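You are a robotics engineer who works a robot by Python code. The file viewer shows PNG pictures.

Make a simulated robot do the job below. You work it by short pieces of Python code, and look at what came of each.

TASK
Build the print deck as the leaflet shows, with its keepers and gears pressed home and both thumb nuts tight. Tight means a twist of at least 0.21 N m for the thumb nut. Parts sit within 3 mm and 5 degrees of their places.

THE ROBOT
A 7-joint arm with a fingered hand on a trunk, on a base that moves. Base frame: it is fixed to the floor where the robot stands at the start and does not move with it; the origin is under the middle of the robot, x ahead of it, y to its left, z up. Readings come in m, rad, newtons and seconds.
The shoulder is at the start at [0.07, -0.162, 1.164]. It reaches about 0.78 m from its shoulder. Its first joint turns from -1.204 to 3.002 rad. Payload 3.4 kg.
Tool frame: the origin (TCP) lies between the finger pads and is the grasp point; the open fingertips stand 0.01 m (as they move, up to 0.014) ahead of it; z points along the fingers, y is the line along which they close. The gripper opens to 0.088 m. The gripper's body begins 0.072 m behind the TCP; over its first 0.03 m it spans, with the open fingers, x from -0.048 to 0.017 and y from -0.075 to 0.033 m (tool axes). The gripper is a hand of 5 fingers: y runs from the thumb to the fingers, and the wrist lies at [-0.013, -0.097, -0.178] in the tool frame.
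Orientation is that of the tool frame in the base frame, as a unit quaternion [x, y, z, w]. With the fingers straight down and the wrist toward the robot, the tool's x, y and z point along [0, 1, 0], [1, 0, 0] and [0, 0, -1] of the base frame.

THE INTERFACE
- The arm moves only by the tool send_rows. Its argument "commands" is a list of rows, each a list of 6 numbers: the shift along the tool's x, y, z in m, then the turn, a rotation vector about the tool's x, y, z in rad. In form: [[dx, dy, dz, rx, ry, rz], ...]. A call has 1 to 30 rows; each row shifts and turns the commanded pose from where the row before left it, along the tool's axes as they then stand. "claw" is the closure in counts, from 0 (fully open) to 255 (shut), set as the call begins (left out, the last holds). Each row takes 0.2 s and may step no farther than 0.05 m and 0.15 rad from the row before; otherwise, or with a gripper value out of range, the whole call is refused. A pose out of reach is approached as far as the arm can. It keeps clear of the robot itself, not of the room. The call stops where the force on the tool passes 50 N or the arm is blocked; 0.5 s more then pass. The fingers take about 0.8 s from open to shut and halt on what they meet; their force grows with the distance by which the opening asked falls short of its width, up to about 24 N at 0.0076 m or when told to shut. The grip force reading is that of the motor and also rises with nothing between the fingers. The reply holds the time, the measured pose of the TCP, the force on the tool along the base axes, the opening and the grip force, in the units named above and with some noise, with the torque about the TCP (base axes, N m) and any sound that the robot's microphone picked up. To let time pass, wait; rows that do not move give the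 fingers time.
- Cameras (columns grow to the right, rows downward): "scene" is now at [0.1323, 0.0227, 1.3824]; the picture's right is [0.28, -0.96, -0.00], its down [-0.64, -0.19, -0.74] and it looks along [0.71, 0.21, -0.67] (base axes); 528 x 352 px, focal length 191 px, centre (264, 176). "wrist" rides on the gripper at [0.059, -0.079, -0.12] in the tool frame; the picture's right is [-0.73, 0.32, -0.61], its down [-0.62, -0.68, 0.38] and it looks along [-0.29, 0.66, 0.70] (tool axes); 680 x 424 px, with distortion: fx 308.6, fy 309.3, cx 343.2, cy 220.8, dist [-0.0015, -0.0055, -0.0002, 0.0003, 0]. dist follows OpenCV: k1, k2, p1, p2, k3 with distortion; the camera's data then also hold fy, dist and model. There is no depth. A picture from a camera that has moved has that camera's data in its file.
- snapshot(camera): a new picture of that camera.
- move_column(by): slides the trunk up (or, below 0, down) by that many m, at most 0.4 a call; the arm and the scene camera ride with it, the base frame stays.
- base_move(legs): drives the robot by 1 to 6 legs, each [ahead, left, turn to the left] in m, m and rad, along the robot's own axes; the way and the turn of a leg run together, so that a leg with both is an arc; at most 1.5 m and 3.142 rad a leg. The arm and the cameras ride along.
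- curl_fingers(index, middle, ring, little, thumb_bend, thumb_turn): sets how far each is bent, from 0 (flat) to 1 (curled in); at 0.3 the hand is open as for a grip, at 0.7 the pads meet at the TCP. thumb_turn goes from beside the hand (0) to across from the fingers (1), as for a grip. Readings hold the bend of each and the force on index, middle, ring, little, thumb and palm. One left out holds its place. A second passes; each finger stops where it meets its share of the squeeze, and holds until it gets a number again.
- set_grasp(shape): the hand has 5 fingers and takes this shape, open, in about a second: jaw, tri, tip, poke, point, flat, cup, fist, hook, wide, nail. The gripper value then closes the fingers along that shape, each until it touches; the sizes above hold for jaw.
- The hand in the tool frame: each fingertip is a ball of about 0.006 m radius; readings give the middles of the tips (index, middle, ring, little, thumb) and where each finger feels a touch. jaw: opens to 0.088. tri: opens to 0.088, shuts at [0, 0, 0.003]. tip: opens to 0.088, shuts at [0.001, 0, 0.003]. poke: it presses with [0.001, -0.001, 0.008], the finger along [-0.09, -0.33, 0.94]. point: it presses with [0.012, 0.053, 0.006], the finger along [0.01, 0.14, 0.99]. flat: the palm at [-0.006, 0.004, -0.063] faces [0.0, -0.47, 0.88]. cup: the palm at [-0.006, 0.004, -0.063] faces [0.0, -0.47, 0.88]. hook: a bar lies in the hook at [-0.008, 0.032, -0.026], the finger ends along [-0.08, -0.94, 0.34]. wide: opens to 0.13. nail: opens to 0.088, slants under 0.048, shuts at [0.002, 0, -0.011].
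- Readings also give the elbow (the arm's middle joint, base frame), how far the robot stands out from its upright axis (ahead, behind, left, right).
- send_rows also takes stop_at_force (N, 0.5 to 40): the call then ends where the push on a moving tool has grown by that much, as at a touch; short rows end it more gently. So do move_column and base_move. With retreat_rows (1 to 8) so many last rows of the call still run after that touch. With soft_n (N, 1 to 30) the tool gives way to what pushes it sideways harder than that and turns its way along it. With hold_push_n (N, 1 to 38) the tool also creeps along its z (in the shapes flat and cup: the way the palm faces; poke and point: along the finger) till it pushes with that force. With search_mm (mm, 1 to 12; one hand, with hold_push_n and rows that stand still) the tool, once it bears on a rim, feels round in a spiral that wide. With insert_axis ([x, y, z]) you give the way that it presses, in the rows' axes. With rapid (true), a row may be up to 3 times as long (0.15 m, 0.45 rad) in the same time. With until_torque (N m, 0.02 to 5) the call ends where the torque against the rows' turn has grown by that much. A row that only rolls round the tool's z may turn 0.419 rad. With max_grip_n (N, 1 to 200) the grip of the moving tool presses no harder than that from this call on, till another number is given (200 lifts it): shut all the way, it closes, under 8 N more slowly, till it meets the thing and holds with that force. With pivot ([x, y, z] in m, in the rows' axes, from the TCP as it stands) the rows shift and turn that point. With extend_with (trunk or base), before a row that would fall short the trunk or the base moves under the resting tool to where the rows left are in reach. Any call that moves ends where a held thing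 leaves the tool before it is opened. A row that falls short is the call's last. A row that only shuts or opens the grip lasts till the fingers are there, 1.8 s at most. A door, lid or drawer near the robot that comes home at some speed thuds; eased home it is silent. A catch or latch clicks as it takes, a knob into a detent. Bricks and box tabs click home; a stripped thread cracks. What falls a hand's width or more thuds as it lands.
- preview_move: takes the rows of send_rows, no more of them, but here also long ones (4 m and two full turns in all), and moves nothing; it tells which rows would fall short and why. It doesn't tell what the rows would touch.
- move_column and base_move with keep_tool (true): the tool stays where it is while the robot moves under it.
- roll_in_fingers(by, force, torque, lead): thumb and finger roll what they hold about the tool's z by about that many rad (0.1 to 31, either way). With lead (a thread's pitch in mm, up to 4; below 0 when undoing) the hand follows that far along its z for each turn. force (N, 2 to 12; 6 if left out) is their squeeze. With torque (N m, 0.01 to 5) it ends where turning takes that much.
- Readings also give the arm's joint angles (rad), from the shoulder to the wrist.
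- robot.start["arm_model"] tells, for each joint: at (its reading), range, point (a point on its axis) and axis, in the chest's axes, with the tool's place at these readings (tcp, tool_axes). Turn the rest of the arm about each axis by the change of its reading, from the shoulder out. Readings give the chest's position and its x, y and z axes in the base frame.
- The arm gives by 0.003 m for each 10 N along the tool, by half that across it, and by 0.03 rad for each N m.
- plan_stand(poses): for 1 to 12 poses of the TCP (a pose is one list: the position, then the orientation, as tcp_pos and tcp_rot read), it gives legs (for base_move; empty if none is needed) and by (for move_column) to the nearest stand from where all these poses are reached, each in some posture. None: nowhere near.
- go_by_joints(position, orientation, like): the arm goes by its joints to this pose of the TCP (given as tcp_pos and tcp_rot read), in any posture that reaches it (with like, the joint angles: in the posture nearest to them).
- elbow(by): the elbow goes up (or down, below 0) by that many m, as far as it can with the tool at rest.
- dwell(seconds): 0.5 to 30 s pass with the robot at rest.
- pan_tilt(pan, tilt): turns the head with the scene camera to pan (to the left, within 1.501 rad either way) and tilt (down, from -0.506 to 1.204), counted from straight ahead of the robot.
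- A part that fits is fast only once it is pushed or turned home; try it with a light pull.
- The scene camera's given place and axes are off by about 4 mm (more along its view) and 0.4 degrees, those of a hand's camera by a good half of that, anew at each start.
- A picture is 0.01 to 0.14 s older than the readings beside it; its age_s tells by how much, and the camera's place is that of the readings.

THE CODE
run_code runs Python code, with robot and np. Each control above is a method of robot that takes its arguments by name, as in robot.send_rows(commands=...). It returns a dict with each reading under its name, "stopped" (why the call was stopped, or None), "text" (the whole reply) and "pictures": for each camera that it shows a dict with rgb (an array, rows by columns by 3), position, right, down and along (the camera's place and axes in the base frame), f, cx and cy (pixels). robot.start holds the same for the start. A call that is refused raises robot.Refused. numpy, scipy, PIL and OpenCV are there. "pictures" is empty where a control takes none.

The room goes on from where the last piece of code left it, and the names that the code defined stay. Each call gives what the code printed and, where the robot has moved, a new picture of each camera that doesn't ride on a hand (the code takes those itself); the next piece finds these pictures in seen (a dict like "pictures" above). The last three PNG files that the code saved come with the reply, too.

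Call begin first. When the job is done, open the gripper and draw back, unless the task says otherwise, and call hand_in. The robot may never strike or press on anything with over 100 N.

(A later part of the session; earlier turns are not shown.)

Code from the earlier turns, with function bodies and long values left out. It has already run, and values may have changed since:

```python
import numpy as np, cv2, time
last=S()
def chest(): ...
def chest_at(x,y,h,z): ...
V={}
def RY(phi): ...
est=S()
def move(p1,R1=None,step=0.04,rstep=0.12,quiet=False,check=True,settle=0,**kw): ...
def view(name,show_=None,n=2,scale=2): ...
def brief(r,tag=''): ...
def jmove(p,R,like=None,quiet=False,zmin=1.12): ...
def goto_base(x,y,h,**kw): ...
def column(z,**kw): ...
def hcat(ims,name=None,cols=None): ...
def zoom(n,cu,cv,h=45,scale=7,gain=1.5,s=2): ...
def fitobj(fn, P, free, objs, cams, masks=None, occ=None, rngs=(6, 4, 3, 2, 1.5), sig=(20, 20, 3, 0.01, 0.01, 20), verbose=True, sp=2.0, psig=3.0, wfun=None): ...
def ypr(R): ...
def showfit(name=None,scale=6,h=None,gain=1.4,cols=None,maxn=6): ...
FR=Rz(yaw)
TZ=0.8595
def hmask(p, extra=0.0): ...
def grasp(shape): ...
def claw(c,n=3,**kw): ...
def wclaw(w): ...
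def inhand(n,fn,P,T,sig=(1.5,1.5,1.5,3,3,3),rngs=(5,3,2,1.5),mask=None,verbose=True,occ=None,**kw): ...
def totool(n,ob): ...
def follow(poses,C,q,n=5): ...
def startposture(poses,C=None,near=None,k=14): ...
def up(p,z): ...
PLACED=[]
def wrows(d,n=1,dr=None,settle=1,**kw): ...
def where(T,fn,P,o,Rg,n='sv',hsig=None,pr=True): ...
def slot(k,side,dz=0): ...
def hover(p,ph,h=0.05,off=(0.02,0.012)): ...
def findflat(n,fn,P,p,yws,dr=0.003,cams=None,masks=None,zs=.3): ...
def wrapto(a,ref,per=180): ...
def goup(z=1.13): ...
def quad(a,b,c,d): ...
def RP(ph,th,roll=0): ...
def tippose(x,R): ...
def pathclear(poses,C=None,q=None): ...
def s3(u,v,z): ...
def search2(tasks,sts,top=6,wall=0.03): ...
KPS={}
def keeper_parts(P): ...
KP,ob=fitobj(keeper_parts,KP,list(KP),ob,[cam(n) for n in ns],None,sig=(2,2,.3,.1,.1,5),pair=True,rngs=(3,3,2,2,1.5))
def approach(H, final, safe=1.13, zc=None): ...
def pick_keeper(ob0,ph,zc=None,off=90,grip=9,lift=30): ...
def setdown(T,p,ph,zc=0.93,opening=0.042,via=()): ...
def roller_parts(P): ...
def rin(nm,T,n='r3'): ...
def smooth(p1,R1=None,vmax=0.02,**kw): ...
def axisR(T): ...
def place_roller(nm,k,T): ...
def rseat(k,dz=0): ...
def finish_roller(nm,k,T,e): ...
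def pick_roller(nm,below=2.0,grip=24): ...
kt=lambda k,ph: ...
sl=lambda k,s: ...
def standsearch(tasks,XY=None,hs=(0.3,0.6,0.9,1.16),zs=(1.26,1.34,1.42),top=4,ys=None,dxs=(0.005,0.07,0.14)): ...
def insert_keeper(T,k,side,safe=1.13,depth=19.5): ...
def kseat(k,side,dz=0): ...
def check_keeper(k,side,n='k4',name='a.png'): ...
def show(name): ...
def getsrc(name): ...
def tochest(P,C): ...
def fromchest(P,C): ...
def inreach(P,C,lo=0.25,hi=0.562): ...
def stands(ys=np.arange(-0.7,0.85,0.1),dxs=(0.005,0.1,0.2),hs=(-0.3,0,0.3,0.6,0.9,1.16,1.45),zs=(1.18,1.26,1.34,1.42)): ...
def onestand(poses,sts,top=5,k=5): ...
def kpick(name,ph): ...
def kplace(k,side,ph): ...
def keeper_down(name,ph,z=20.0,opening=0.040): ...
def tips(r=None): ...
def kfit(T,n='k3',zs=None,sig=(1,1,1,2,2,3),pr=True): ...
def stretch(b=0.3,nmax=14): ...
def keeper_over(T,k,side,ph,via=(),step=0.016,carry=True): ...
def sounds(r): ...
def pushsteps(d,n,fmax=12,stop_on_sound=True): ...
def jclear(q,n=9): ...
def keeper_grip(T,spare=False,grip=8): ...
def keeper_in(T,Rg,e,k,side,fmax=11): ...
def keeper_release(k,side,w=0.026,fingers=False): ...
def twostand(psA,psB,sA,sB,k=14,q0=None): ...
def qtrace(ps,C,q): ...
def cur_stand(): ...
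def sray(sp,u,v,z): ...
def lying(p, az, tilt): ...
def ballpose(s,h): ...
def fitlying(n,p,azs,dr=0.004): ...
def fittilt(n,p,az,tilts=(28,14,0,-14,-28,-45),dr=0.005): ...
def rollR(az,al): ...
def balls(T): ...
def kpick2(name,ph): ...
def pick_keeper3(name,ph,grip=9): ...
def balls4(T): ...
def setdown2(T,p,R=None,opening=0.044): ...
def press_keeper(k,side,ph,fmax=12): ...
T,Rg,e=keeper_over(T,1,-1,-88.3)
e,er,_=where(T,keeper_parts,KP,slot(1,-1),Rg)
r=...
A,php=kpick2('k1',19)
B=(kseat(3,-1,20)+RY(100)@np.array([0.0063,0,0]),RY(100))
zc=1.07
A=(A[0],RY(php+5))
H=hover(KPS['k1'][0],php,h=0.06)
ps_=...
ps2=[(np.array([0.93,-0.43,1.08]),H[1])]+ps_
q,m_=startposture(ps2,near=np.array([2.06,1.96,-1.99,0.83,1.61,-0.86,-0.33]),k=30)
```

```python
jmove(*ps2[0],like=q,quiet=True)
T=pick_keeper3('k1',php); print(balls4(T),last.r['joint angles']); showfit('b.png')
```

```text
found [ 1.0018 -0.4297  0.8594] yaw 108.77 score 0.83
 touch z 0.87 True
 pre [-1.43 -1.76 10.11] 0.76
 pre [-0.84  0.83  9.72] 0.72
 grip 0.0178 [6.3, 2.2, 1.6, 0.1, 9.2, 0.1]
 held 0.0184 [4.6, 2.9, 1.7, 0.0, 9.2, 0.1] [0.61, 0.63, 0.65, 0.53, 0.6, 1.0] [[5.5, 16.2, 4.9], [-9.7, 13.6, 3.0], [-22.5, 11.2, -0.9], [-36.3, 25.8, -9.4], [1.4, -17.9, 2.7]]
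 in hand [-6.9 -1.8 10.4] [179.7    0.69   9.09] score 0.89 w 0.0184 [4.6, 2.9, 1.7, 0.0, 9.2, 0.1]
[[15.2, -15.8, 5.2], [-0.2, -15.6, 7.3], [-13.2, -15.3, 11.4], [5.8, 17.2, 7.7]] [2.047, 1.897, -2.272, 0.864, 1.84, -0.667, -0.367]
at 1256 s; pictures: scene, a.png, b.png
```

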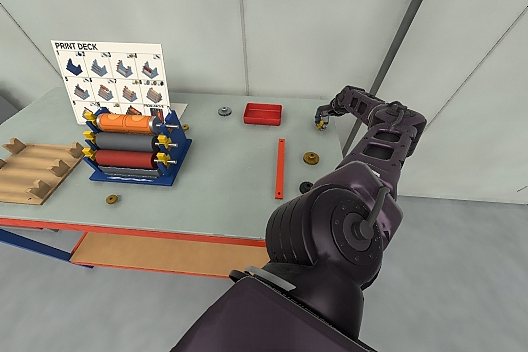

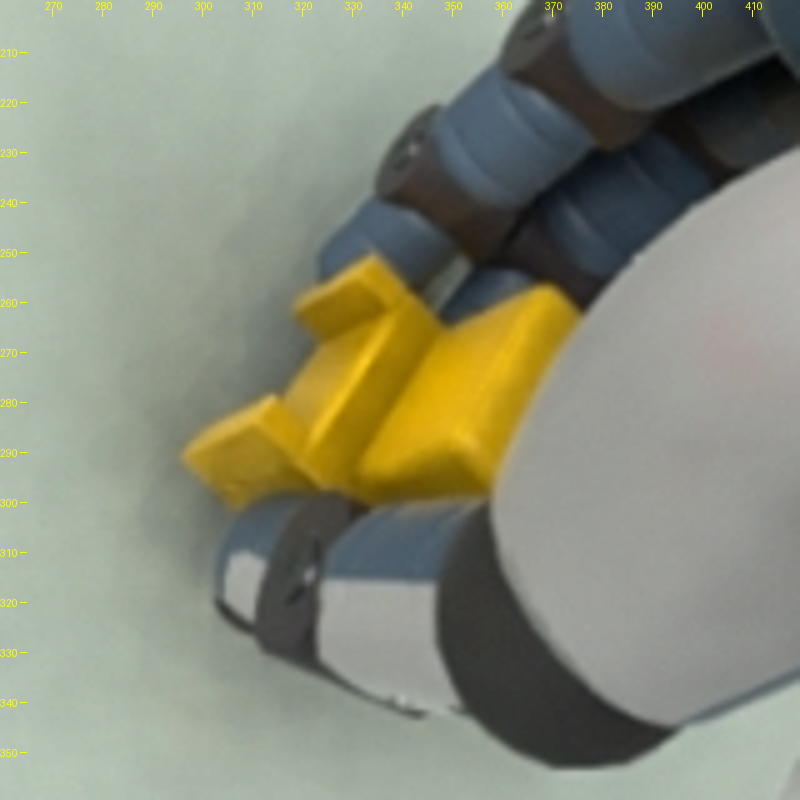

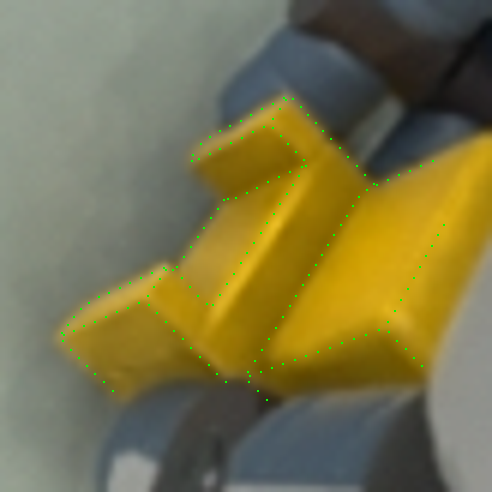

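```python
move(up(est.p,0.915),step=0.012,quiet=True)
move(np.array([0.86,-0.18,0.915]),RY(60),step=0.016,rstep=0.07,quiet=True); T=kfit(T,sig=(1,1,.7,2,2,3)); print(balls4(T)); assert fitobj.score>0.6
move(np.array([0.81,-0.02,0.95]),RY(95),step=0.016,rstep=0.07,quiet=True); T=kfit(T,sig=(1,1,.7,2,2,3)); print(balls4(T)); assert fitobj.score>0.6
T,Rg,e=keeper_over(T,3,-1,91.7); print(balls4(T),last.r['joint angles'])
show(V['sv'],'b.png',2)
```

```text
in hand [-7.2 -1.7  9.2] [179.29  -1.4    9.  ] score 0.79 w 0.0184 [4.8, 2.5, 1.9, 0.0, 8.9, 0.1]
[[15.3, -15.7, 4.5], [0.7, -14.9, 7.2], [-13.7, -17.0, 8.4], [6.2, 16.1, 7.9]]
 in hand [-7.4 -1.8  8.4] [179.01  -3.81   9.34] score 0.91 w 0.0184 [4.7, 2.5, 1.9, 0.1, 8.9, 0.0]
[[15.4, -15.8, 4.3], [0.7, -15.1, 6.4], [-13.7, -17.2, 6.9], [6.0, 16.0, 7.5]]
 carry margin 0.27
 in hand [-7.1 -2.4  7.6] [179.13  -3.96   9.64] score 0.92 w 0.0183 [4.7, 2.5, 1.9, 0.1, 8.7, 0.1]
  off mm [-0.66 -3.44  0.22] deg [-0.14 -0.14 -0.39] | loc d [-0.59 -1.25  0.05 -0.01 -0.02  0.03] F [-0.2, -0.2, 0.4]
  off mm [-0.39 -0.73  0.24] deg [-0.16 -0.07  0.15] | loc d [-0.74 -0.99  0.27 -0.01  0.04  0.02] F [-0.3, -0.4, -0.2]
   inhand score 0.92 d [ 0.01 -0.04 -0.06 -0.01 -0.05  0.07]
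  off mm [-0.95 -0.51  4.69] deg [-0.05 -0.13  0.08] | loc d [-1.1  -0.97  0.42  0.09  0.06 -0.03] F [-0.3, 0.4, -0.3]
  off mm [-0.54 -0.54  2.17] deg [ 0.37 -0.14  0.04] | loc d [-0.98 -1.1   1.28  0.11  0.04  0.02] F [0.1, -0.9, 4.2]
  off mm [-0.35 -0.74  2.4 ] deg [ 0.12 -0.3   0.08] | loc d [-1.32 -0.05 -0.58 -0.01  0.06  0.05] F [-0.6, -0.6, 7.9]
  off mm [-0.2  -0.07  1.77] deg [ 0.51 -0.32  0.08] | loc d [-0.4  -0.41  0.56  0.05  0.01  0.02] F [-1.5, -2.3, 12.2]
  off mm [-0.3   0.35  1.76] deg [ 0.36 -0.11  0.01] | loc d [-0.55 -0.09  1.43  0.17  0.14  0.04] F [-0.1, -3.5, 15.9]
  off mm [-0.18  0.24  1.72] deg [ 0.06 -0.35 -0.03] | loc d [-0.55  0.09  1.99  0.14  0.06  0.02] F [0.0, -2.4, 17.5]
[[14.7, -16.7, 5.1], [0.3, -15.3, 5.9], [-14.4, -16.6, 6.7], [5.7, 15.4, 6.6]] [1.714, 0.939, -1.761, 0.974, 2.115, -1.066, -0.67]
at 1276 s; pictures: scene, a.png, b.png
```

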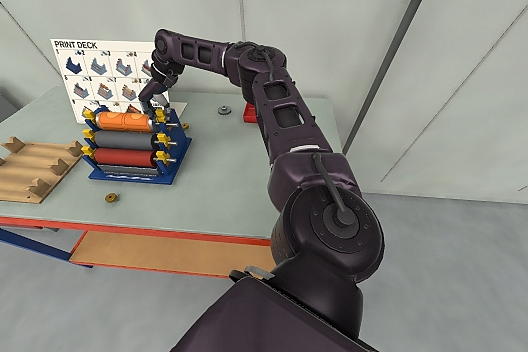

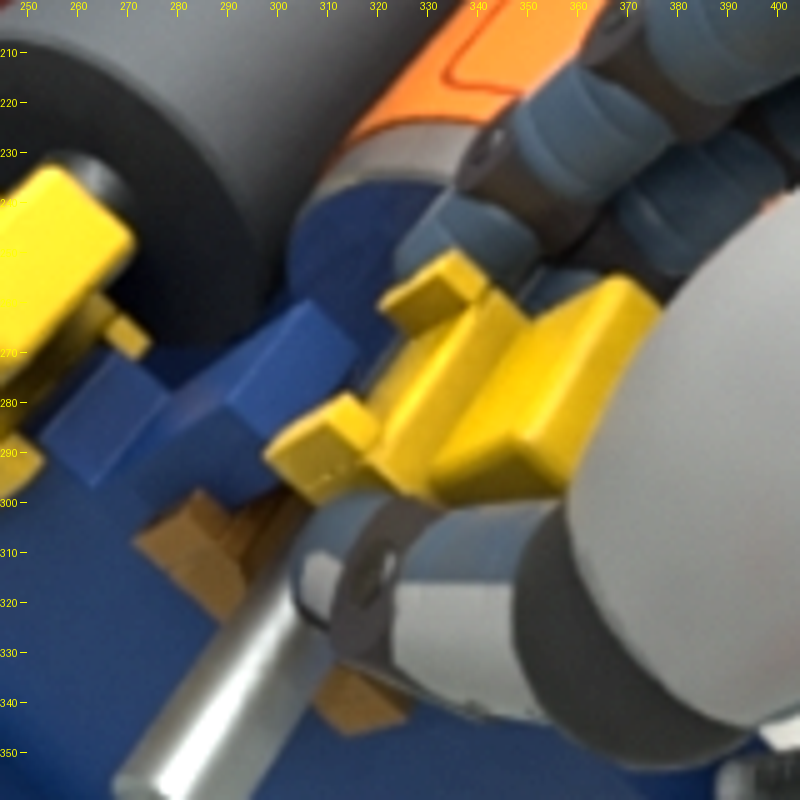

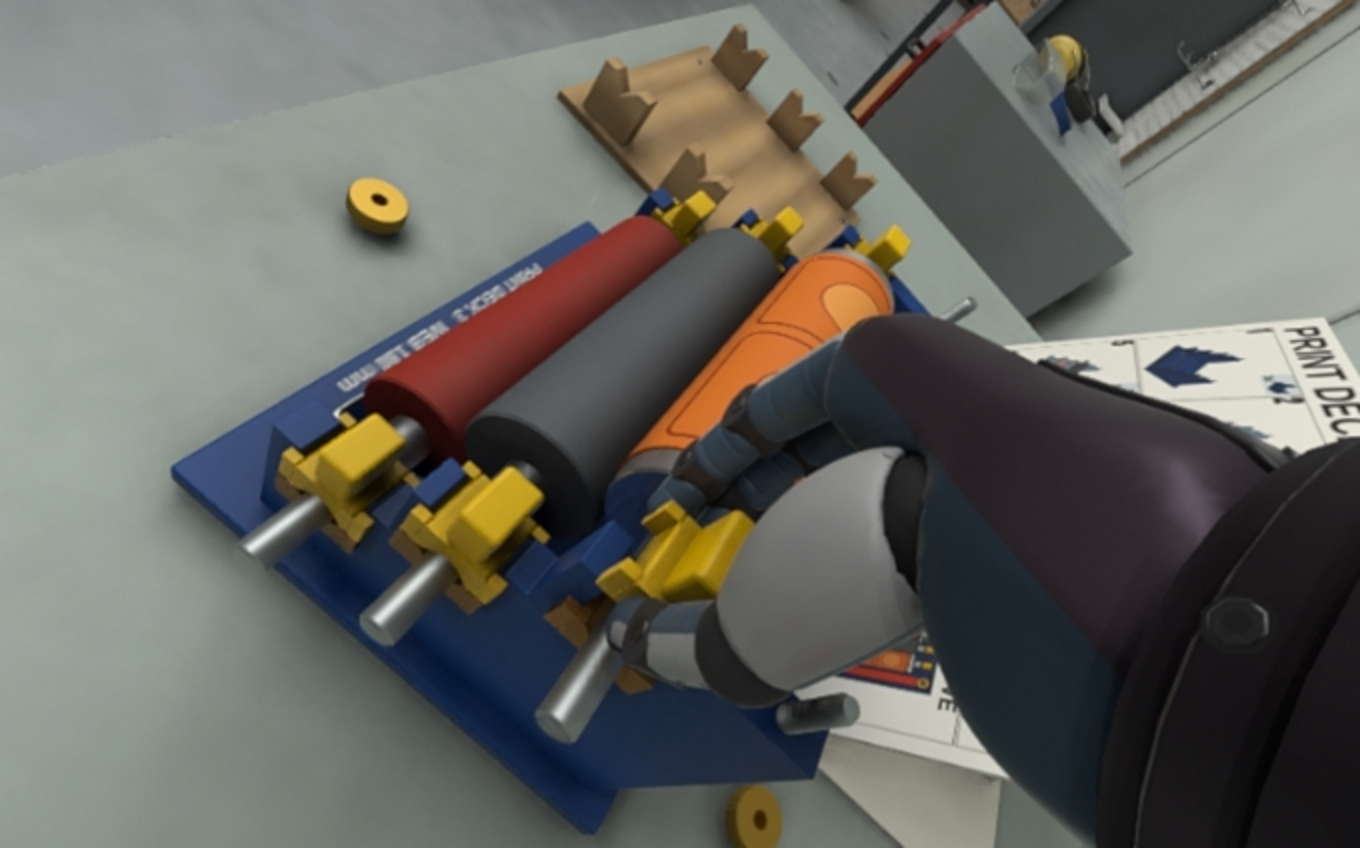

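```python
print(last.r['text'])
r=wrows([0,0,8],n=3,settle=2); brief(r); print(r['fingertips'],r['bend'])
```

```text
clock: 1276.2
tcp_pos: [0.7823, 0.0989, 1.0221]
tcp_rot: [-0.099, 0.995, -0.004, -0.032]
contact_force: [0.0, -2.4, 17.5]
mean force: [-0.73, -3.1, 17.32]
torque: [0.52, -0.05, -0.02]
gripper_width: 0.0183
finger_force: 18.3
shape: fingers
bend: [0.61, 0.65, 0.66, 0.38, 0.6, 1.0]
finger forces: [3.8, 21.8, 1.8, 0.0, 9.4, 0.0]
fingertips: [[0.0049, 0.0164, 0.0033], [-0.0089, 0.0126, 0.0015], [-0.0235, 0.0115, -0.0004], [-0.0361, 0.043, -0.0147], [0.0016, -0.0167, 0.0016]]
touch: [[0.005, 0.0125, 0.0045], [-0.0101, 0.0269, 0.0001], [-0.0233, 0.0076, -0.0002], -, [0.0006, -0.0126, 0.0017]]
joint angles: [1.714, 0.939, -1.761, 0.974, 2.115, -1.066, -0.67]
elbow: [0.7032, -0.2187, 1.199]
joints allow a turn about the tool's z of: [2.094, -0.349]
trunk travel left (down, up): [-0.665, 0.275]
robot x, y, heading: [0.2292, -0.322, 1.164]
stands out: [0.663, 0.261, 0.261, 0.474]
chest position: [0.2326, -0.3192, 1.176]
chest axes: [[0.3917, 0.9201, 0.0025], [-0.9201, 0.3917, 0.001], [-0.0001, -0.0027, 1.0]]
head pan, tilt: [-1.056, 0.916]
 t=1277.3 p=[0.7831, 0.0987, 1.0246] F=[-1.8, -2.5, 6.6] T=[0.23, -0.05, 0.02] w=0.0182 ff=[3.9, 11.1, 1.9, 0.0, 9.0, 0.0] stop=None
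   > mean force: [-1.27, -2.84, 6.96]
   > touch: [[0.005, 0.0113, 0.0033], [-0.0105, 0.0271, 0.0011], [-0.0234, 0.0069, -0.0003], -, [0.0001, -0.0125, 0.0016]]
[[0.0049, 0.0164, 0.0033], [-0.0092, 0.0129, 0.003], [-0.0235, 0.0115, -0.0004], [-0.0361, 0.043, -0.0147], [0.0016, -0.0167, 0.0016]] [0.61, 0.64, 0.66, 0.38, 0.6, 1.0]
at 1277 s; pictures: scene
```

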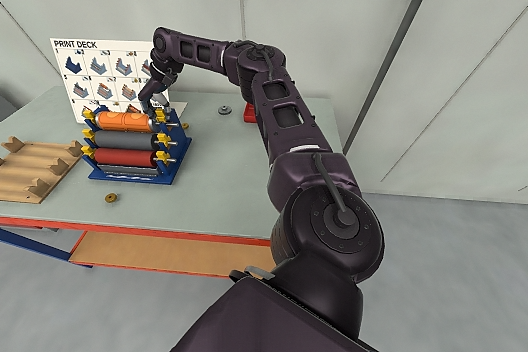

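```python
r=wrows([0,0,30],n=5,settle=1); brief(r); T=kfit(T,sig=(1,1,.7,2,2,3)); print(balls4(T))
move(np.array([0.80,-0.06,est.p[2]]),est.R,step=0.016,quiet=True)
move(up(est.p,0.91),est.R,step=0.016,quiet=True); T=kfit(T,sig=(1,1,.7,2,2,3)); print(balls4(T))
KPS['k1']=setdown2(T,np.array([0.80,-0.07,TZ]))
print(KPS['k1'][0],ypr(KPS['k1'][1]))
A=(up(KPS['k1'][0],TZ+0.025),RY(1.7)); B=(kseat(3,-1,25),RY(1.7)); zc=1.07; H=hover(KPS['k1'][0],1.7,h=0.07)
ps_=[H,A,(up(A[0],zc),A[1]),(up(B[0],zc),B[1]),B]
print(follow([(est.p,est.R),(up(est.p,0.96),est.R)]+ps_,chest(),last.r['joint angles']))
for r_ in onestand(ps_,stands(ys=np.arange(-0.3,0.4,0.1),dxs=(0.002,0.06),hs=(0.3,0.6,0.9,1.16),zs=(1.26,1.34,1.42)),top=4,k=6): print('   ',r_); print(qtrace(ps_,chest_at(*r_[1]),r_[2])[[1,3,-1]])
```

```text
t=1278.7 p=[0.7852, 0.1003, 1.0499] F=[0.0, 0.5, 1.3] T=[-0.02, -0.01, -0.03] w=0.0188 ff=[3.9, 2.0, 2.2, 0.0, 7.8, 0.0] stop=None
   > touch: [[0.0056, 0.0129, 0.0041], [-0.0082, 0.0104, 0.0013], [-0.0235, 0.0079, 0.0009], -, [0.0003, -0.0119, 0.0017]]
 in hand [-6.9 -2.   7.2] [179.2   -3.71  10.24] score 0.9 w 0.0188 [3.9, 2.0, 2.2, 0.0, 7.8, 0.0]
[[15.1, -16.2, 3.9], [1.1, -16.2, 4.1], [-13.8, -17.4, 6.4], [5.4, 15.9, 6.2]]
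 in hand [-7.  -1.9  7.1] [179.27  -3.83  10.24] score 0.91 w 0.0188 [4.1, 1.9, 2.2, 0.0, 7.7, 0.0]
[[15.1, -16.2, 3.8], [1.2, -16.1, 4.0], [-13.8, -17.3, 6.3], [5.4, 16.0, 6.1]]
 down at 0.0031 True 0.0188
[ 0.8    -0.07    0.8595] [   0.      0.   -178.84]
(-1, array([ 2.3412,  1.2275, -2.5356,  1.891 ,  1.0854, -1.3837,  1.8088]))
    (0.48, (0.162, 0.2, 0.3, 1.34), [1.24, 1.11, -2.01, 1.17, -2.08, 0.28, -2.24])
[[ 1.13  0.95 -2.02  0.96 -2.05  0.19 -2.2 ]
 [ 1.59  0.98 -1.93  1.66 -2.24  0.93 -1.87]
 [ 1.48  0.94 -1.95  1.59 -2.35  0.84 -1.79]]
    (0.39, (0.164, 0.1, 0.9, 1.42), [-0.05, 1.4, -1.13, 1.21, -0.33, -0.28, 2.61])
[[ 0.1   1.2  -1.18  0.95 -0.26 -0.2   2.45]
 [-0.01  1.5  -0.54  1.8   0.58 -0.93  1.61]
 [-0.    1.34 -0.56  1.68  0.47 -0.91  1.58]]
    (0.35, (0.218, 0.3, 0.3, 1.34), [0.43, 1.3, -0.98, 1.16, 1.46, -0.34, 0.12])
[[ 0.46  1.14 -0.99  1.    1.44 -0.32  0.06]
 [ 0.72  1.31 -0.88  1.89  0.83 -1.06  0.94]
 [ 0.63  1.25 -0.93  1.81  0.72 -0.96  0.99]]
    (0.29, (0.167, 0.0, 0.3, 1.42), [0.93, 0.68, -1.62, 1.09, 0.49, -0.62, 1.37])
[[ 0.88  0.46 -1.64  0.69  0.57 -0.44  1.29]
 [ 1.22  0.4  -1.59  1.25  0.65 -1.13  1.39]
 [ 1.14  0.34 -1.61  1.1   0.6  -1.01  1.4 ]]
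at 1290 s; pictures: scene
```

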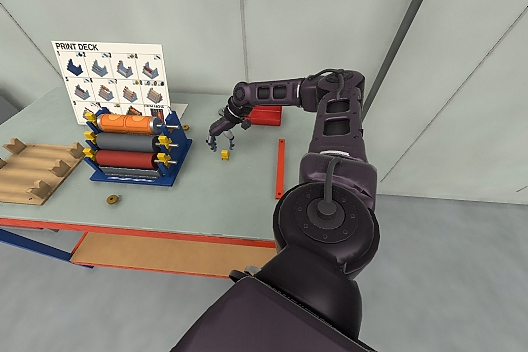

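```python
ps2=[(up(H[0],1.13),H[1])]+ps_
for s in [(0.2,0.15,0.6,1.42),(0.2,0.1,0.6,1.42),(0.17,0.15,0.6,1.38),(0.21,0.25,0.3,1.38),(0.21,0.25,0.6,1.38)]:
    q,m_=startposture(ps2,chest_at(*s),k=14,near=np.array([0.35,1.3,-1.18,1.54,0.36,-0.89,2.05]))
    print(s,m_); 
    if q is not None and m_>0: print(qtrace(ps2,chest_at(*s),q)[[0,2,-1]])
```

```text
(0.2, 0.15, 0.6, 1.42) 0.37
[[ 0.41  1.83 -1.09  1.82  0.81 -0.46  1.31]
 [ 0.39  1.12 -1.32  1.03  0.07 -0.24  1.85]
 [ 0.77  1.21 -1.37  1.74  0.44 -0.95  1.58]]
(0.2, 0.1, 0.6, 1.42) 0.32
[[ 0.95  1.71 -1.44  1.9   0.79 -0.73  1.24]
 [ 0.63  1.08 -1.64  1.13  0.05 -0.37  2.03]
 [ 1.07  1.09 -1.7   1.71  0.46 -1.    1.71]]
(0.17, 0.15, 0.6, 1.38) 0.41
[[ 1.27  1.76 -1.59  1.73  1.1  -0.74  0.81]
 [ 0.78  1.18 -1.8   1.07  0.15 -0.21  1.98]
 [ 1.45  1.21 -2.09  1.71  0.6  -0.84  1.66]]
(0.21, 0.25, 0.3, 1.38) 0.52
[[ 1.61  1.56 -1.86  1.61  1.26 -0.72  0.49]
 [ 0.92  1.02 -1.88  0.93  0.76 -0.06  1.19]
 [ 1.4   1.1  -2.01  1.73  0.59 -0.78  1.49]]
(0.21, 0.25, 0.6, 1.38) 0.03
[[ 0.15  2.05 -1.16  1.65 -0.31  0.04  2.54]
 [ 0.14  1.28 -1.12  1.   -0.9  -0.03  2.82]
 [ 0.44  1.52 -1.08  1.86  0.5  -0.75  1.52]]
at 1290 s; pictures: none, as the robot has not moved
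```

```python
goup(1.13); column(1.42); print(est.p)
goto_base(0.18,-0.32,0.6); goto_base(0.19,0.1,0.6); goto_base(0.205,0.1,0.6); grasp('tri'); claw(wclaw(0.036),2)
q,m_=startposture(ps2,k=24,near=np.array([0.95,1.71,-1.44,1.9,0.79,-0.73,1.24])); print(q,m_,jclear(q)); print(pathclear(ps2,chest(),q)[:2])
jmove(*ps2[0],like=q,quiet=True)
move(*H,settle=1,quiet=True); view('k1')
ob,sc=findflat('k1',keeper_parts,KP,KPS['k1'][0],[1,9,-7]); assert sc>0.7; KPS['k1']=ob
R=RY(wrapto(ypr(ob[1])[2],0)); zg=25.5
move(up(ob[0],TZ+0.05),R,step=0.02,quiet=True); move(up(ob[0],TZ+zg/1000),R,step=0.006,quiet=True,stop_at_force=3)
for i in range(4):
    view('k2'); T=inhand('k2',keeper_parts,KP,totool('k2',ob),sig=(2,2,.7,.3,.3,1),mask=hmask('k2',fingers=False),verbose=False)
    d=T[0]*1000-[0,0,zg]; print(' pre',d.round(2),ypr(T[1]),round(fitobj.score,2))
    if fitobj.score<0.55 or np.abs(d).max()<0.6 or i==3: break
    wrows(est.R@d*0.8,settle=2)
showfit('b.png'); zoom('k2',650,560,80,5).save('a.png')
```

```text
column [0.2356, -0.3185, 1.4178] [0.7923, -0.0695, 1.3578] None
[ 0.7923 -0.0695  1.3578]
base [0.1815, -0.3153, 0.604] [0.7904, -0.4025, 1.3588] None
base [0.1864, 0.1004, 0.602] [0.7952, 0.0106, 1.3581] None
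base [0.203, 0.0973, 0.601] [0.8137, 0.0071, 1.359] None
[ 1.0053  1.7241 -1.4858  1.9543  0.7634 -0.7614  1.2647] 0.29 {'frame': (0.235, 'hand'), 'leaf': (0.349, 'hand'), 'rollers': (0.227, 'hand'), 'table': (0.311, 'hand'), 'wall': (0.388, 'hand')}
(0.28, {'frame': (0.049, 'hand'), 'leaf': (0.224, 'hand'), 'rollers': (0.049, 'hand'), 'table': (0.065, 'hand'), 'wall': (0.441, 'hand')})
 found [ 0.799  -0.0706  0.8594] yaw 2.14 score 0.83
 pre [0.83 1.78 0.68] [179.88   0.23  90.24] 0.8
 pre [-0.35  0.21 -0.  ] [179.86   0.21  90.29] 0.79
at 1313 s; pictures: scene, b.png, a.png
```

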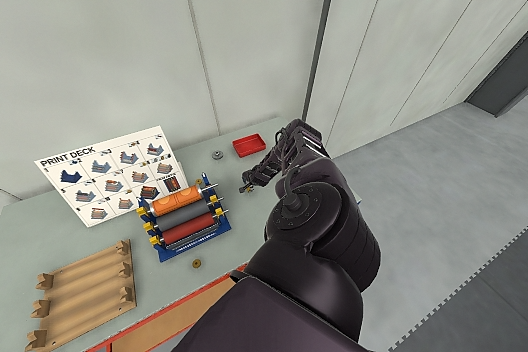

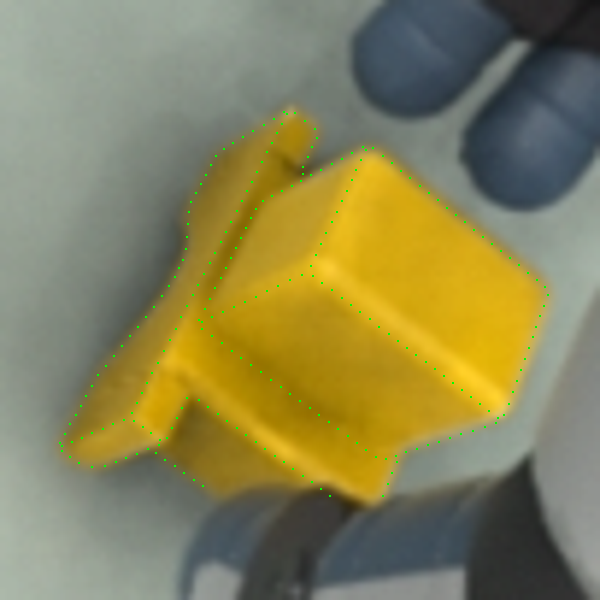

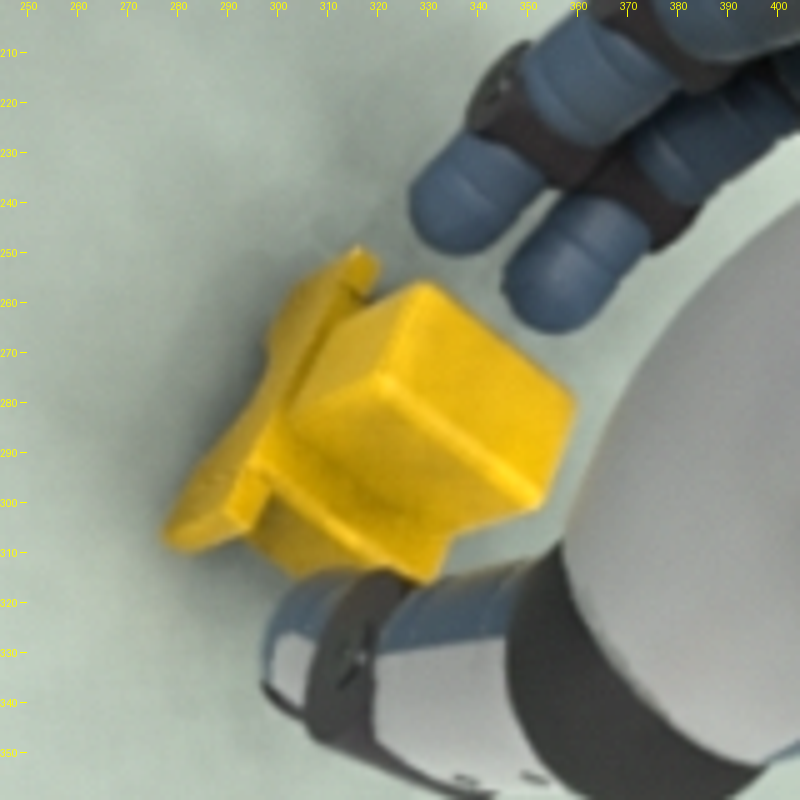

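```python
wrows([0,0,-1.5],settle=2)
r=claw(255,6,max_grip_n=6); print(r['gripper_width'],r['finger forces'],tips())
if r['finger forces'][4]<3: r=claw(255,5); print(r['gripper_width'],r['finger forces'],tips())
wrows([0,0,8],n=3); T=kfit((np.array([0,-0.001,0.024]),T[1])); print(balls(T))
move(est.p+[0,0.04,0.015],step=0.012,quiet=True); T=kfit(T); print(balls(T))
move(est.p+[-0.01,0.02,0.04],step=0.012,quiet=True); T=kfit(T); print(balls(T)); showfit('b.png')
```

```text
0.0134 [3.4, 1.8, 0.0, 0.0, 4.3, 0.0] [[7.0, 9.6, 3.0], [-6.9, 9.4, 2.9], [-0.2, -12.9, 2.5]]
 in hand [ 0.5 -1.8 23.6] [179.18  -4.05  90.34] score 0.8 w 0.0134 [3.1, 1.5, 0.1, 0.0, 4.6, 0.1]
[[9.9, 6.3, 21.5], [9.8, -7.6, 21.3], [-13.1, 0.4, 21.2]]
 in hand [ 0.5 -1.5 23.8] [179.88  -3.77  90.14] score 0.8 w 0.0136 [3.1, 1.4, 0.0, 0.0, 4.8, 0.1]
[[9.7, 6.5, 21.5], [9.5, -7.4, 21.6], [-13.3, 0.7, 21.5]]
 in hand [ 0.3 -0.8 24.1] [-179.36   -0.67   88.29] score 0.82 w 0.0117 [2.6, 1.6, 0.1, 0.1, 4.3, 0.0]
[[10.3, 6.1, 21.3], [9.7, -7.3, 21.4], [-12.6, 0.9, 20.5]]
at 1320 s; pictures: scene, b.png
```

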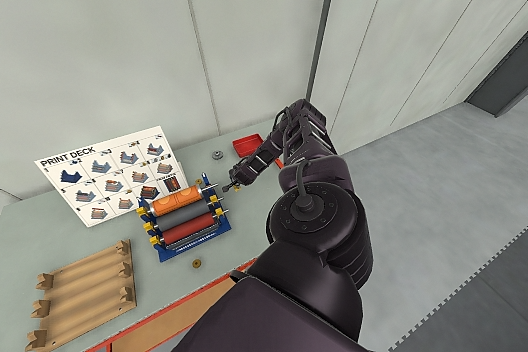

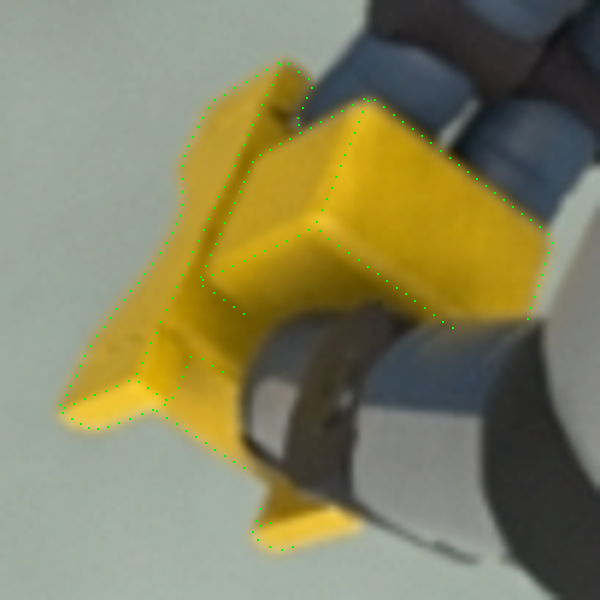

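```python
code=getsrc('servo').replace("        if i==it-1: break\n","        if i==it-1: break\n        if np.linalg.norm(last.r['contact_force'])>3.5: print('  TOUCHING',last.r['contact_force']); break\n")
open('h36.py','w').write(code); exec(code,globals())
T,Rg,e=keeper_over(T,3,-1,1.7,step=0.012); print(balls(T),last.r['joint angles'])
show(V['sv'],'b.png',2)
```

```text
carry margin 0.31
 in hand [ 1.7 -1.7 23.4] [-176.62   -4.31   88.09] score 0.8 w 0.0128 [3.5, 1.6, 0.0, 0.2, 5.0, 0.0]
  off mm [0.28 1.12 1.59] deg [ 2.79  3.36 -0.27] | loc d [ 0.59 -0.36  0.35  0.   -0.03 -0.03] F [0.3, 0.9, -0.3]
  off mm [0.03 0.59 0.59] deg [ 0.1   0.14 -0.33] | loc d [ 0.98 -0.34  0.55  0.   -0.03 -0.03] F [-0.5, 0.0, 0.1]
   inhand score 0.75 d [ 0.68 -1.07  0.29 -1.29 -0.66 -0.7 ]
  off mm [-0.62  0.88  1.02] deg [-0.77 -1.01  0.45] | loc d [ 0.58 -0.55 -0.24 -0.03 -0.01 -0.01] F [-0.1, 0.0, -0.5]
  off mm [ 0.13 -0.13  0.23] deg [-0.03  0.1   0.17] | loc d [ 0.88  0.09  0.16  0.02 -0.01 -0.01] F [0.1, 0.1, 0.1]
[[10.7, 5.6, 20.8], [11.6, -10.4, 21.9], [-11.5, -0.2, 20.6]] [1.342, 1.047, -2.046, 1.805, 0.445, -1.105, 1.915]
at 1328 s; pictures: scene, a.png, b.png
```

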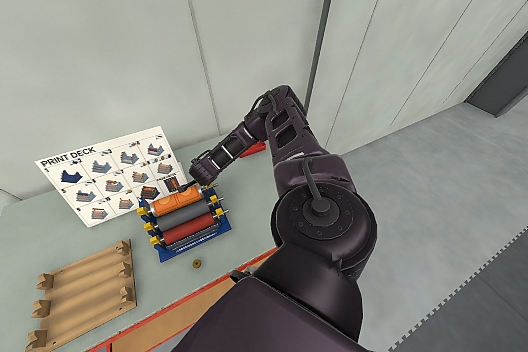

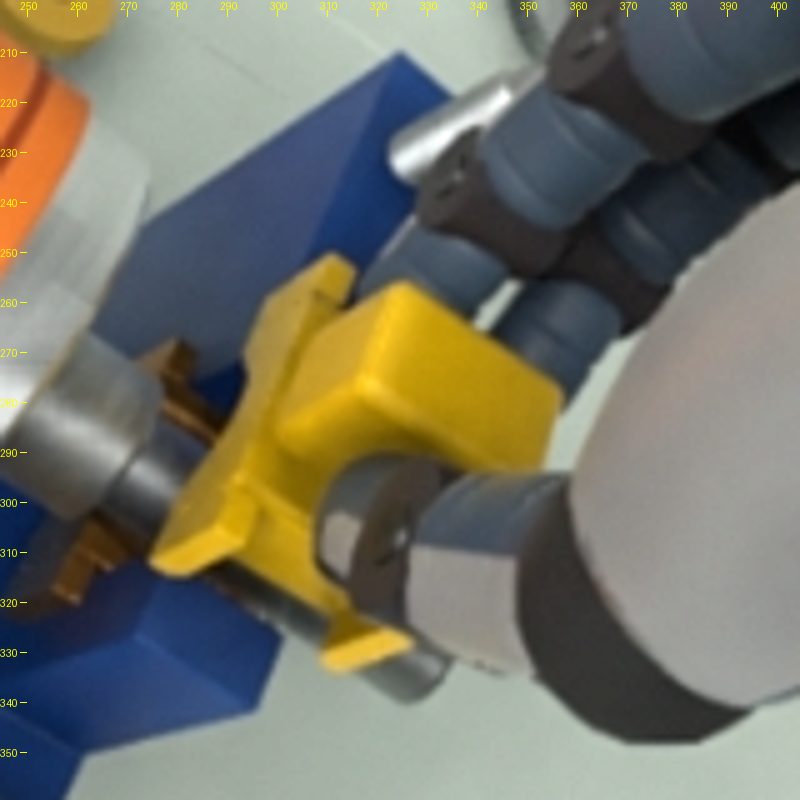

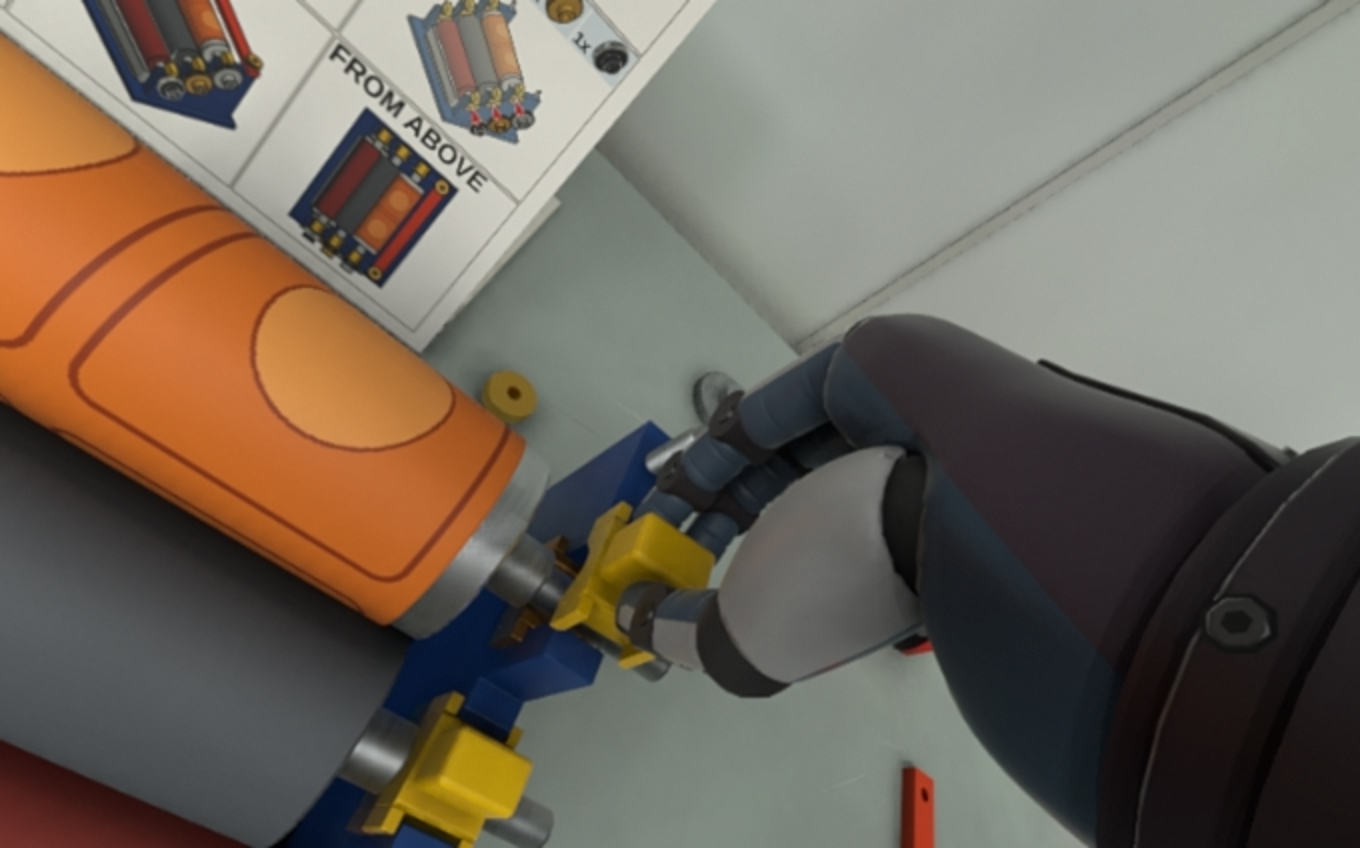

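```python
r=wrows([0,0,-13],n=6,settle=0,stop_at_force=3); brief(r)
e,er,T2=where(T,keeper_parts,KP,slot(3,-1),Rg,hsig=(.7,.7,.7,2,2,2)); zoom('sv',650,560,80,5).save('b.png')
if e[2]<25:
    r=claw(wclaw(0.024),4); print(r['gripper_width'],r['finger forces'],r['contact_force'],sounds(r))
    r=wrows([0,0,40],n=6,stop_at_force=3); print(r['stopped'],r['finger forces'])
    check_keeper(3,-1)
```

```text
t=1329.6 p=[0.7911, 0.0962, 1.024] F=[-0.4, -0.6, 0.4] T=[-0.02, -0.02, 0.0] w=0.013 ff=[3.0, 1.5, 0.0, 0.0, 4.6, 0.1] stop=None
   > touch: [[0.0076, 0.0053, 0.0025], [-0.0076, 0.0057, 0.0021], -, -, [0.001, -0.0085, 0.0022]]
   inhand score 0.72 d [-1.15  0.07  0.21 -0.86 -3.81 -0.18]
  off mm [-0.33 -0.26 19.14] deg [-3.96 -0.66  0.2 ] | loc d [-0.16  0.59 -0.51  0.    0.01 -0.04] F [-0.4, -0.6, 0.4]
0.0245 [0.0, 0.1, 0.1, 0.0, 0.1, 0.0] [-0.5, -0.5, 0.7] []
None [0.0, 0.0, 0.0, 0.0, 0.0, 0.1]
 keeper 3 -1 [-0.02 -0.25  1.37] [-0.38 -0.94 -0.69] score 0.78
at 1334 s; pictures: scene, b.png, a.png
```

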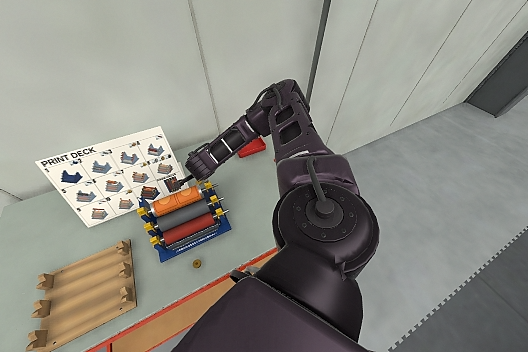

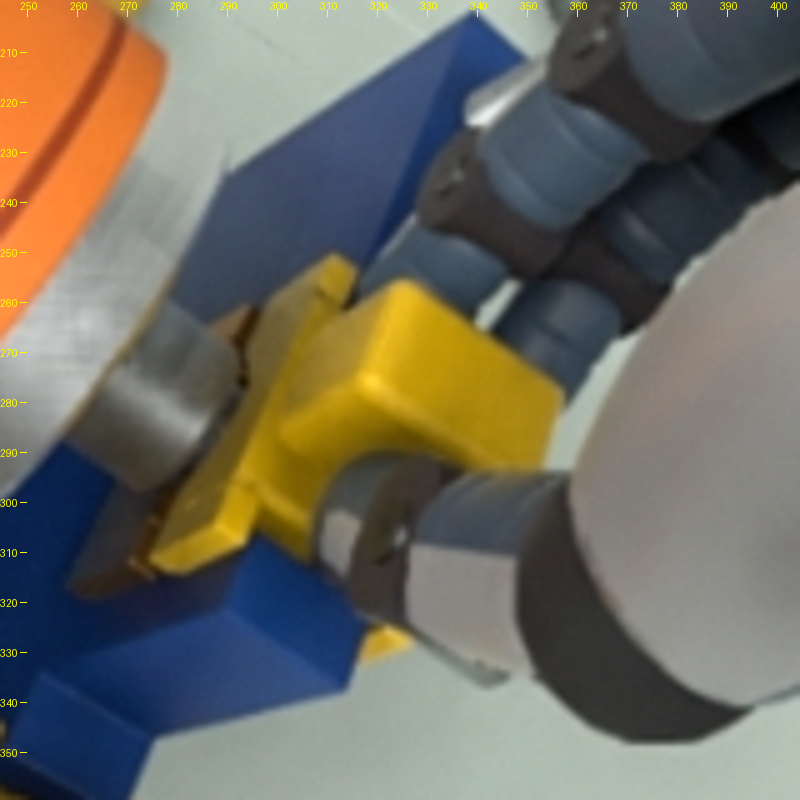

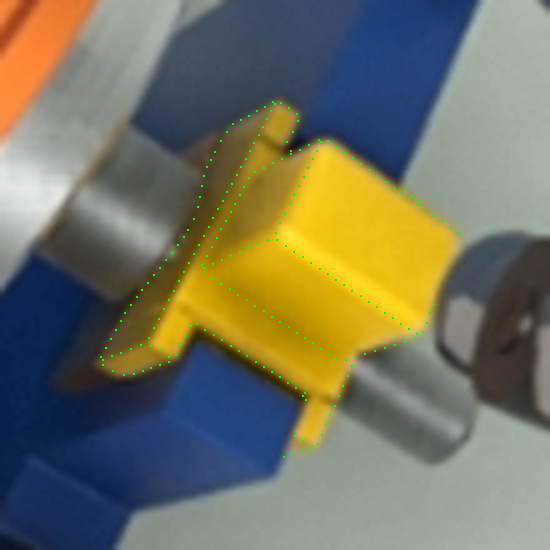

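```python
print(follow([(est.p,est.R),(kseat(3,-1,80),RY(55)),(kseat(3,-1,38),RY(55))],chest(),last.r['joint angles']))
print(press_keeper(3,-1,55)); check_keeper(3,-1); PLACED.append((keeper_parts,KP,(kseat(3,-1,0.7),FR))); show(V['k4'],'b.png',2)
```

```text
(np.float64(0.029999999999999805), array([ 1.5567,  1.1211, -2.3668,  1.5872,  0.9995, -0.1412,  0.6361]))
 tips [[0.1, 37.2, 4.8], [0.0, -6.2, 1.8]]
 off [0.2 0.9 0.9]
 off [0.1 0.  0.7]
None []
   1 [0.7806 0.0853 1.0371] [ 0.5 -0.2  0.9] [0.9, 0.0, 0.1, 0.1, 0.0, 0.1] [] 
   2 [0.7802 0.0856 1.0372] [0.1 0.1 3.9] [3.7, 0.1, 0.0, 0.0, 0.1, 0.1] ['heard: snap'] 
   1 [0.7807 0.087  1.0373] [-0.2 -0.   5.2] [6.1, 0.1, 0.1, 0.1, 0.0, 0.0] [] 
True
 keeper 3 -1 [0.07 0.06 0.97] [-0.4  -0.22 -0.02] score 0.87
at 1352 s; pictures: scene, a.png, b.png
```

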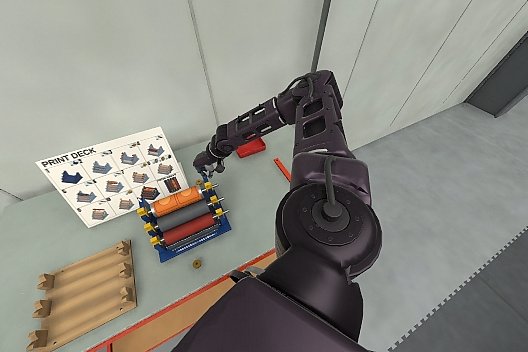

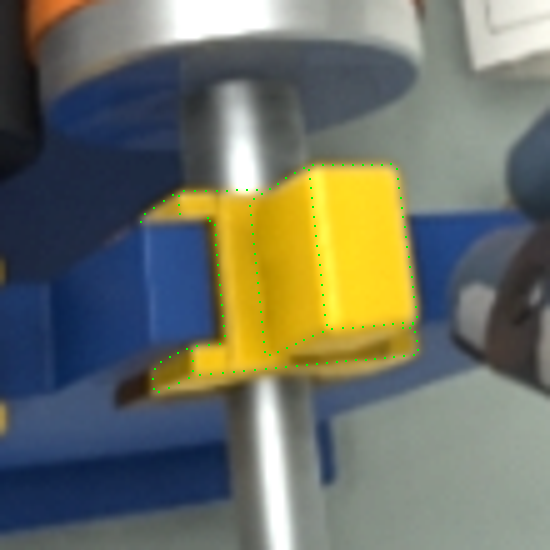

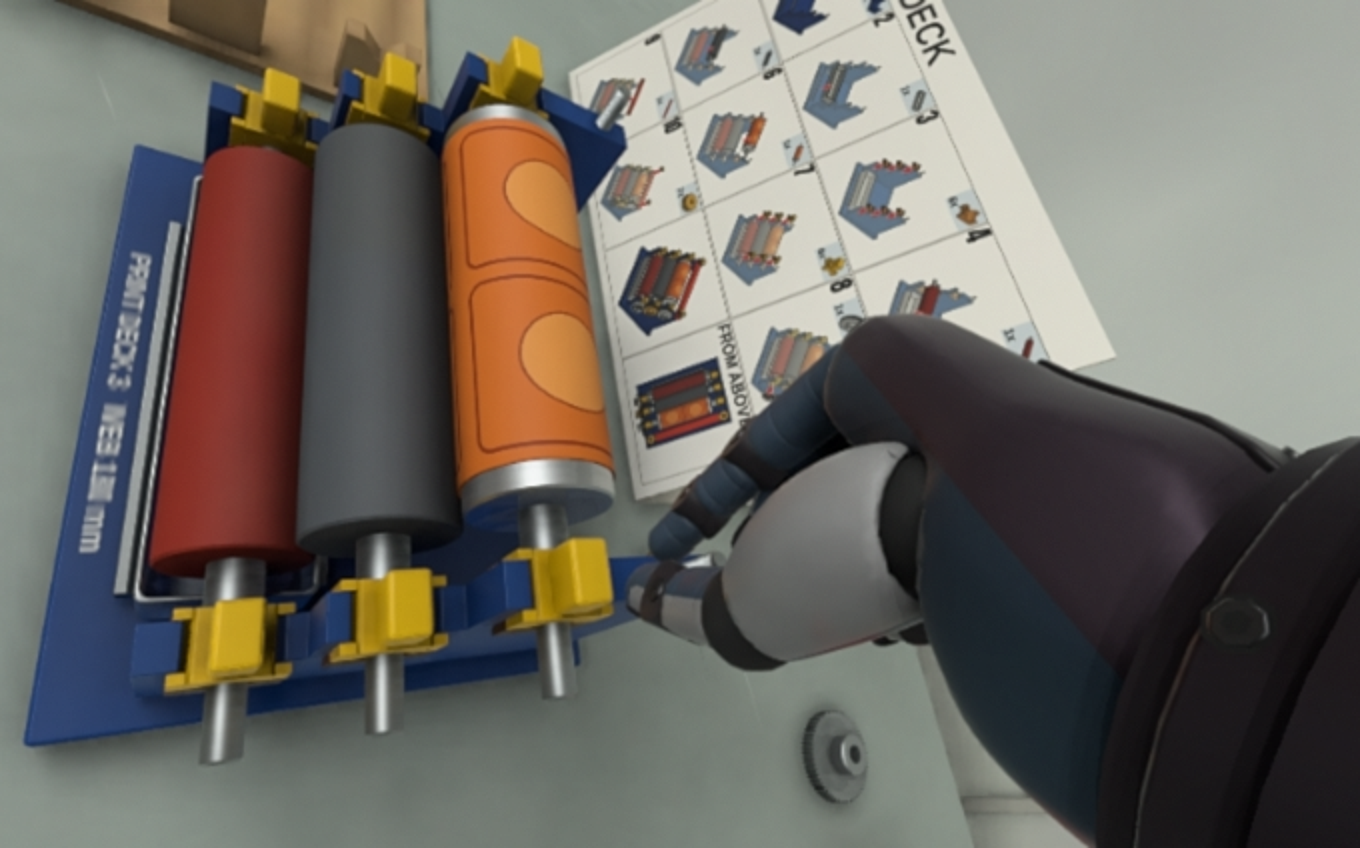

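```python
V['F7']=V['k4']
hcat([zoom('G1',1150//2+0,300,45,7),zoom('G1b',0,0,45,7) if False else zoom('G2',688,252,45,7),zoom('G3',512,168,45,7),zoom('G4',1030,248,45,7),zoom('G4',790,182,45,7),zoom('F7',836,757,45,7)],'a.png',3)
show(V['G1b'],'b.png',2)
print(getsrc('zoom')); print(getsrc('Z')); print(getsrc('topo')); print(getsrc('samples'))
```

```text
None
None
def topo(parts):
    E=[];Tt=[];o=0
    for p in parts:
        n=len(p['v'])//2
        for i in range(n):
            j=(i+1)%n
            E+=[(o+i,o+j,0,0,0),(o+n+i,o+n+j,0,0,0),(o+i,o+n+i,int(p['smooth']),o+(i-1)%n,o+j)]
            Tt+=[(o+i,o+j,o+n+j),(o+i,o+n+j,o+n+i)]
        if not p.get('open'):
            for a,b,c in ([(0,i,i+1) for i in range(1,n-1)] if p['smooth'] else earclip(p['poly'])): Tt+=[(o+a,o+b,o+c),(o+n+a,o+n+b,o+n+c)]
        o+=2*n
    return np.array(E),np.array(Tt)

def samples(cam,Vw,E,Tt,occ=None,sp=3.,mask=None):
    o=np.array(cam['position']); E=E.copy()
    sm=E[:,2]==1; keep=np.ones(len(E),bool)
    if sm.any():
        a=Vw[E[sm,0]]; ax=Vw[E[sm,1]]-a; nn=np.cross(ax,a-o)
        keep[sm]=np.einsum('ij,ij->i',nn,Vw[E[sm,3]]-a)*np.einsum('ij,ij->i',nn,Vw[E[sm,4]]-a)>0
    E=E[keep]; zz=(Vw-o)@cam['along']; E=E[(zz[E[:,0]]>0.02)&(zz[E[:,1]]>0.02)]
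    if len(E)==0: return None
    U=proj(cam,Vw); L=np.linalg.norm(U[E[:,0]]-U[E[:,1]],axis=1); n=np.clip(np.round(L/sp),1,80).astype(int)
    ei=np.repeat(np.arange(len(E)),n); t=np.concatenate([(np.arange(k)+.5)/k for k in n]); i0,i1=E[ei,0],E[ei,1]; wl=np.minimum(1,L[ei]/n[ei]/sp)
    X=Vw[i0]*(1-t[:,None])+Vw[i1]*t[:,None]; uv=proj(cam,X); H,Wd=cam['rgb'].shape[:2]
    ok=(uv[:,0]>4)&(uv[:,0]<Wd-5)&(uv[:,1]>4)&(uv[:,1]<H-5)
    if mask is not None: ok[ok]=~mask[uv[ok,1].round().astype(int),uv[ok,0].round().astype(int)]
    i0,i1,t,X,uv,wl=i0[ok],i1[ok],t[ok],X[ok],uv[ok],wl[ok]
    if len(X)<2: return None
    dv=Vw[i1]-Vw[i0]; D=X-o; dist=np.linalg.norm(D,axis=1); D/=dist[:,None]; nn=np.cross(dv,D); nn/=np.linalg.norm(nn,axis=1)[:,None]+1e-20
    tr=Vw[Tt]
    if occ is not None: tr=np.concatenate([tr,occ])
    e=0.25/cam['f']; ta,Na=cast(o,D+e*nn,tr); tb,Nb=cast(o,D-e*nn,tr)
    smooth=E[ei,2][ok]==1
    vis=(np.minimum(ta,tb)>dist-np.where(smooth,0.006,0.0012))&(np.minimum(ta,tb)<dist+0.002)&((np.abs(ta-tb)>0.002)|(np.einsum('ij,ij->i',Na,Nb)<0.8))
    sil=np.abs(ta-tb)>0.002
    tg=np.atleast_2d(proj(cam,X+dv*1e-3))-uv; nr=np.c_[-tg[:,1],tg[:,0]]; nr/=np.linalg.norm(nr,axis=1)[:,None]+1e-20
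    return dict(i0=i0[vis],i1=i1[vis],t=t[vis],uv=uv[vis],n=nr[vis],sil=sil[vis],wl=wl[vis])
at 1352 s; pictures: a.png, b.png
```

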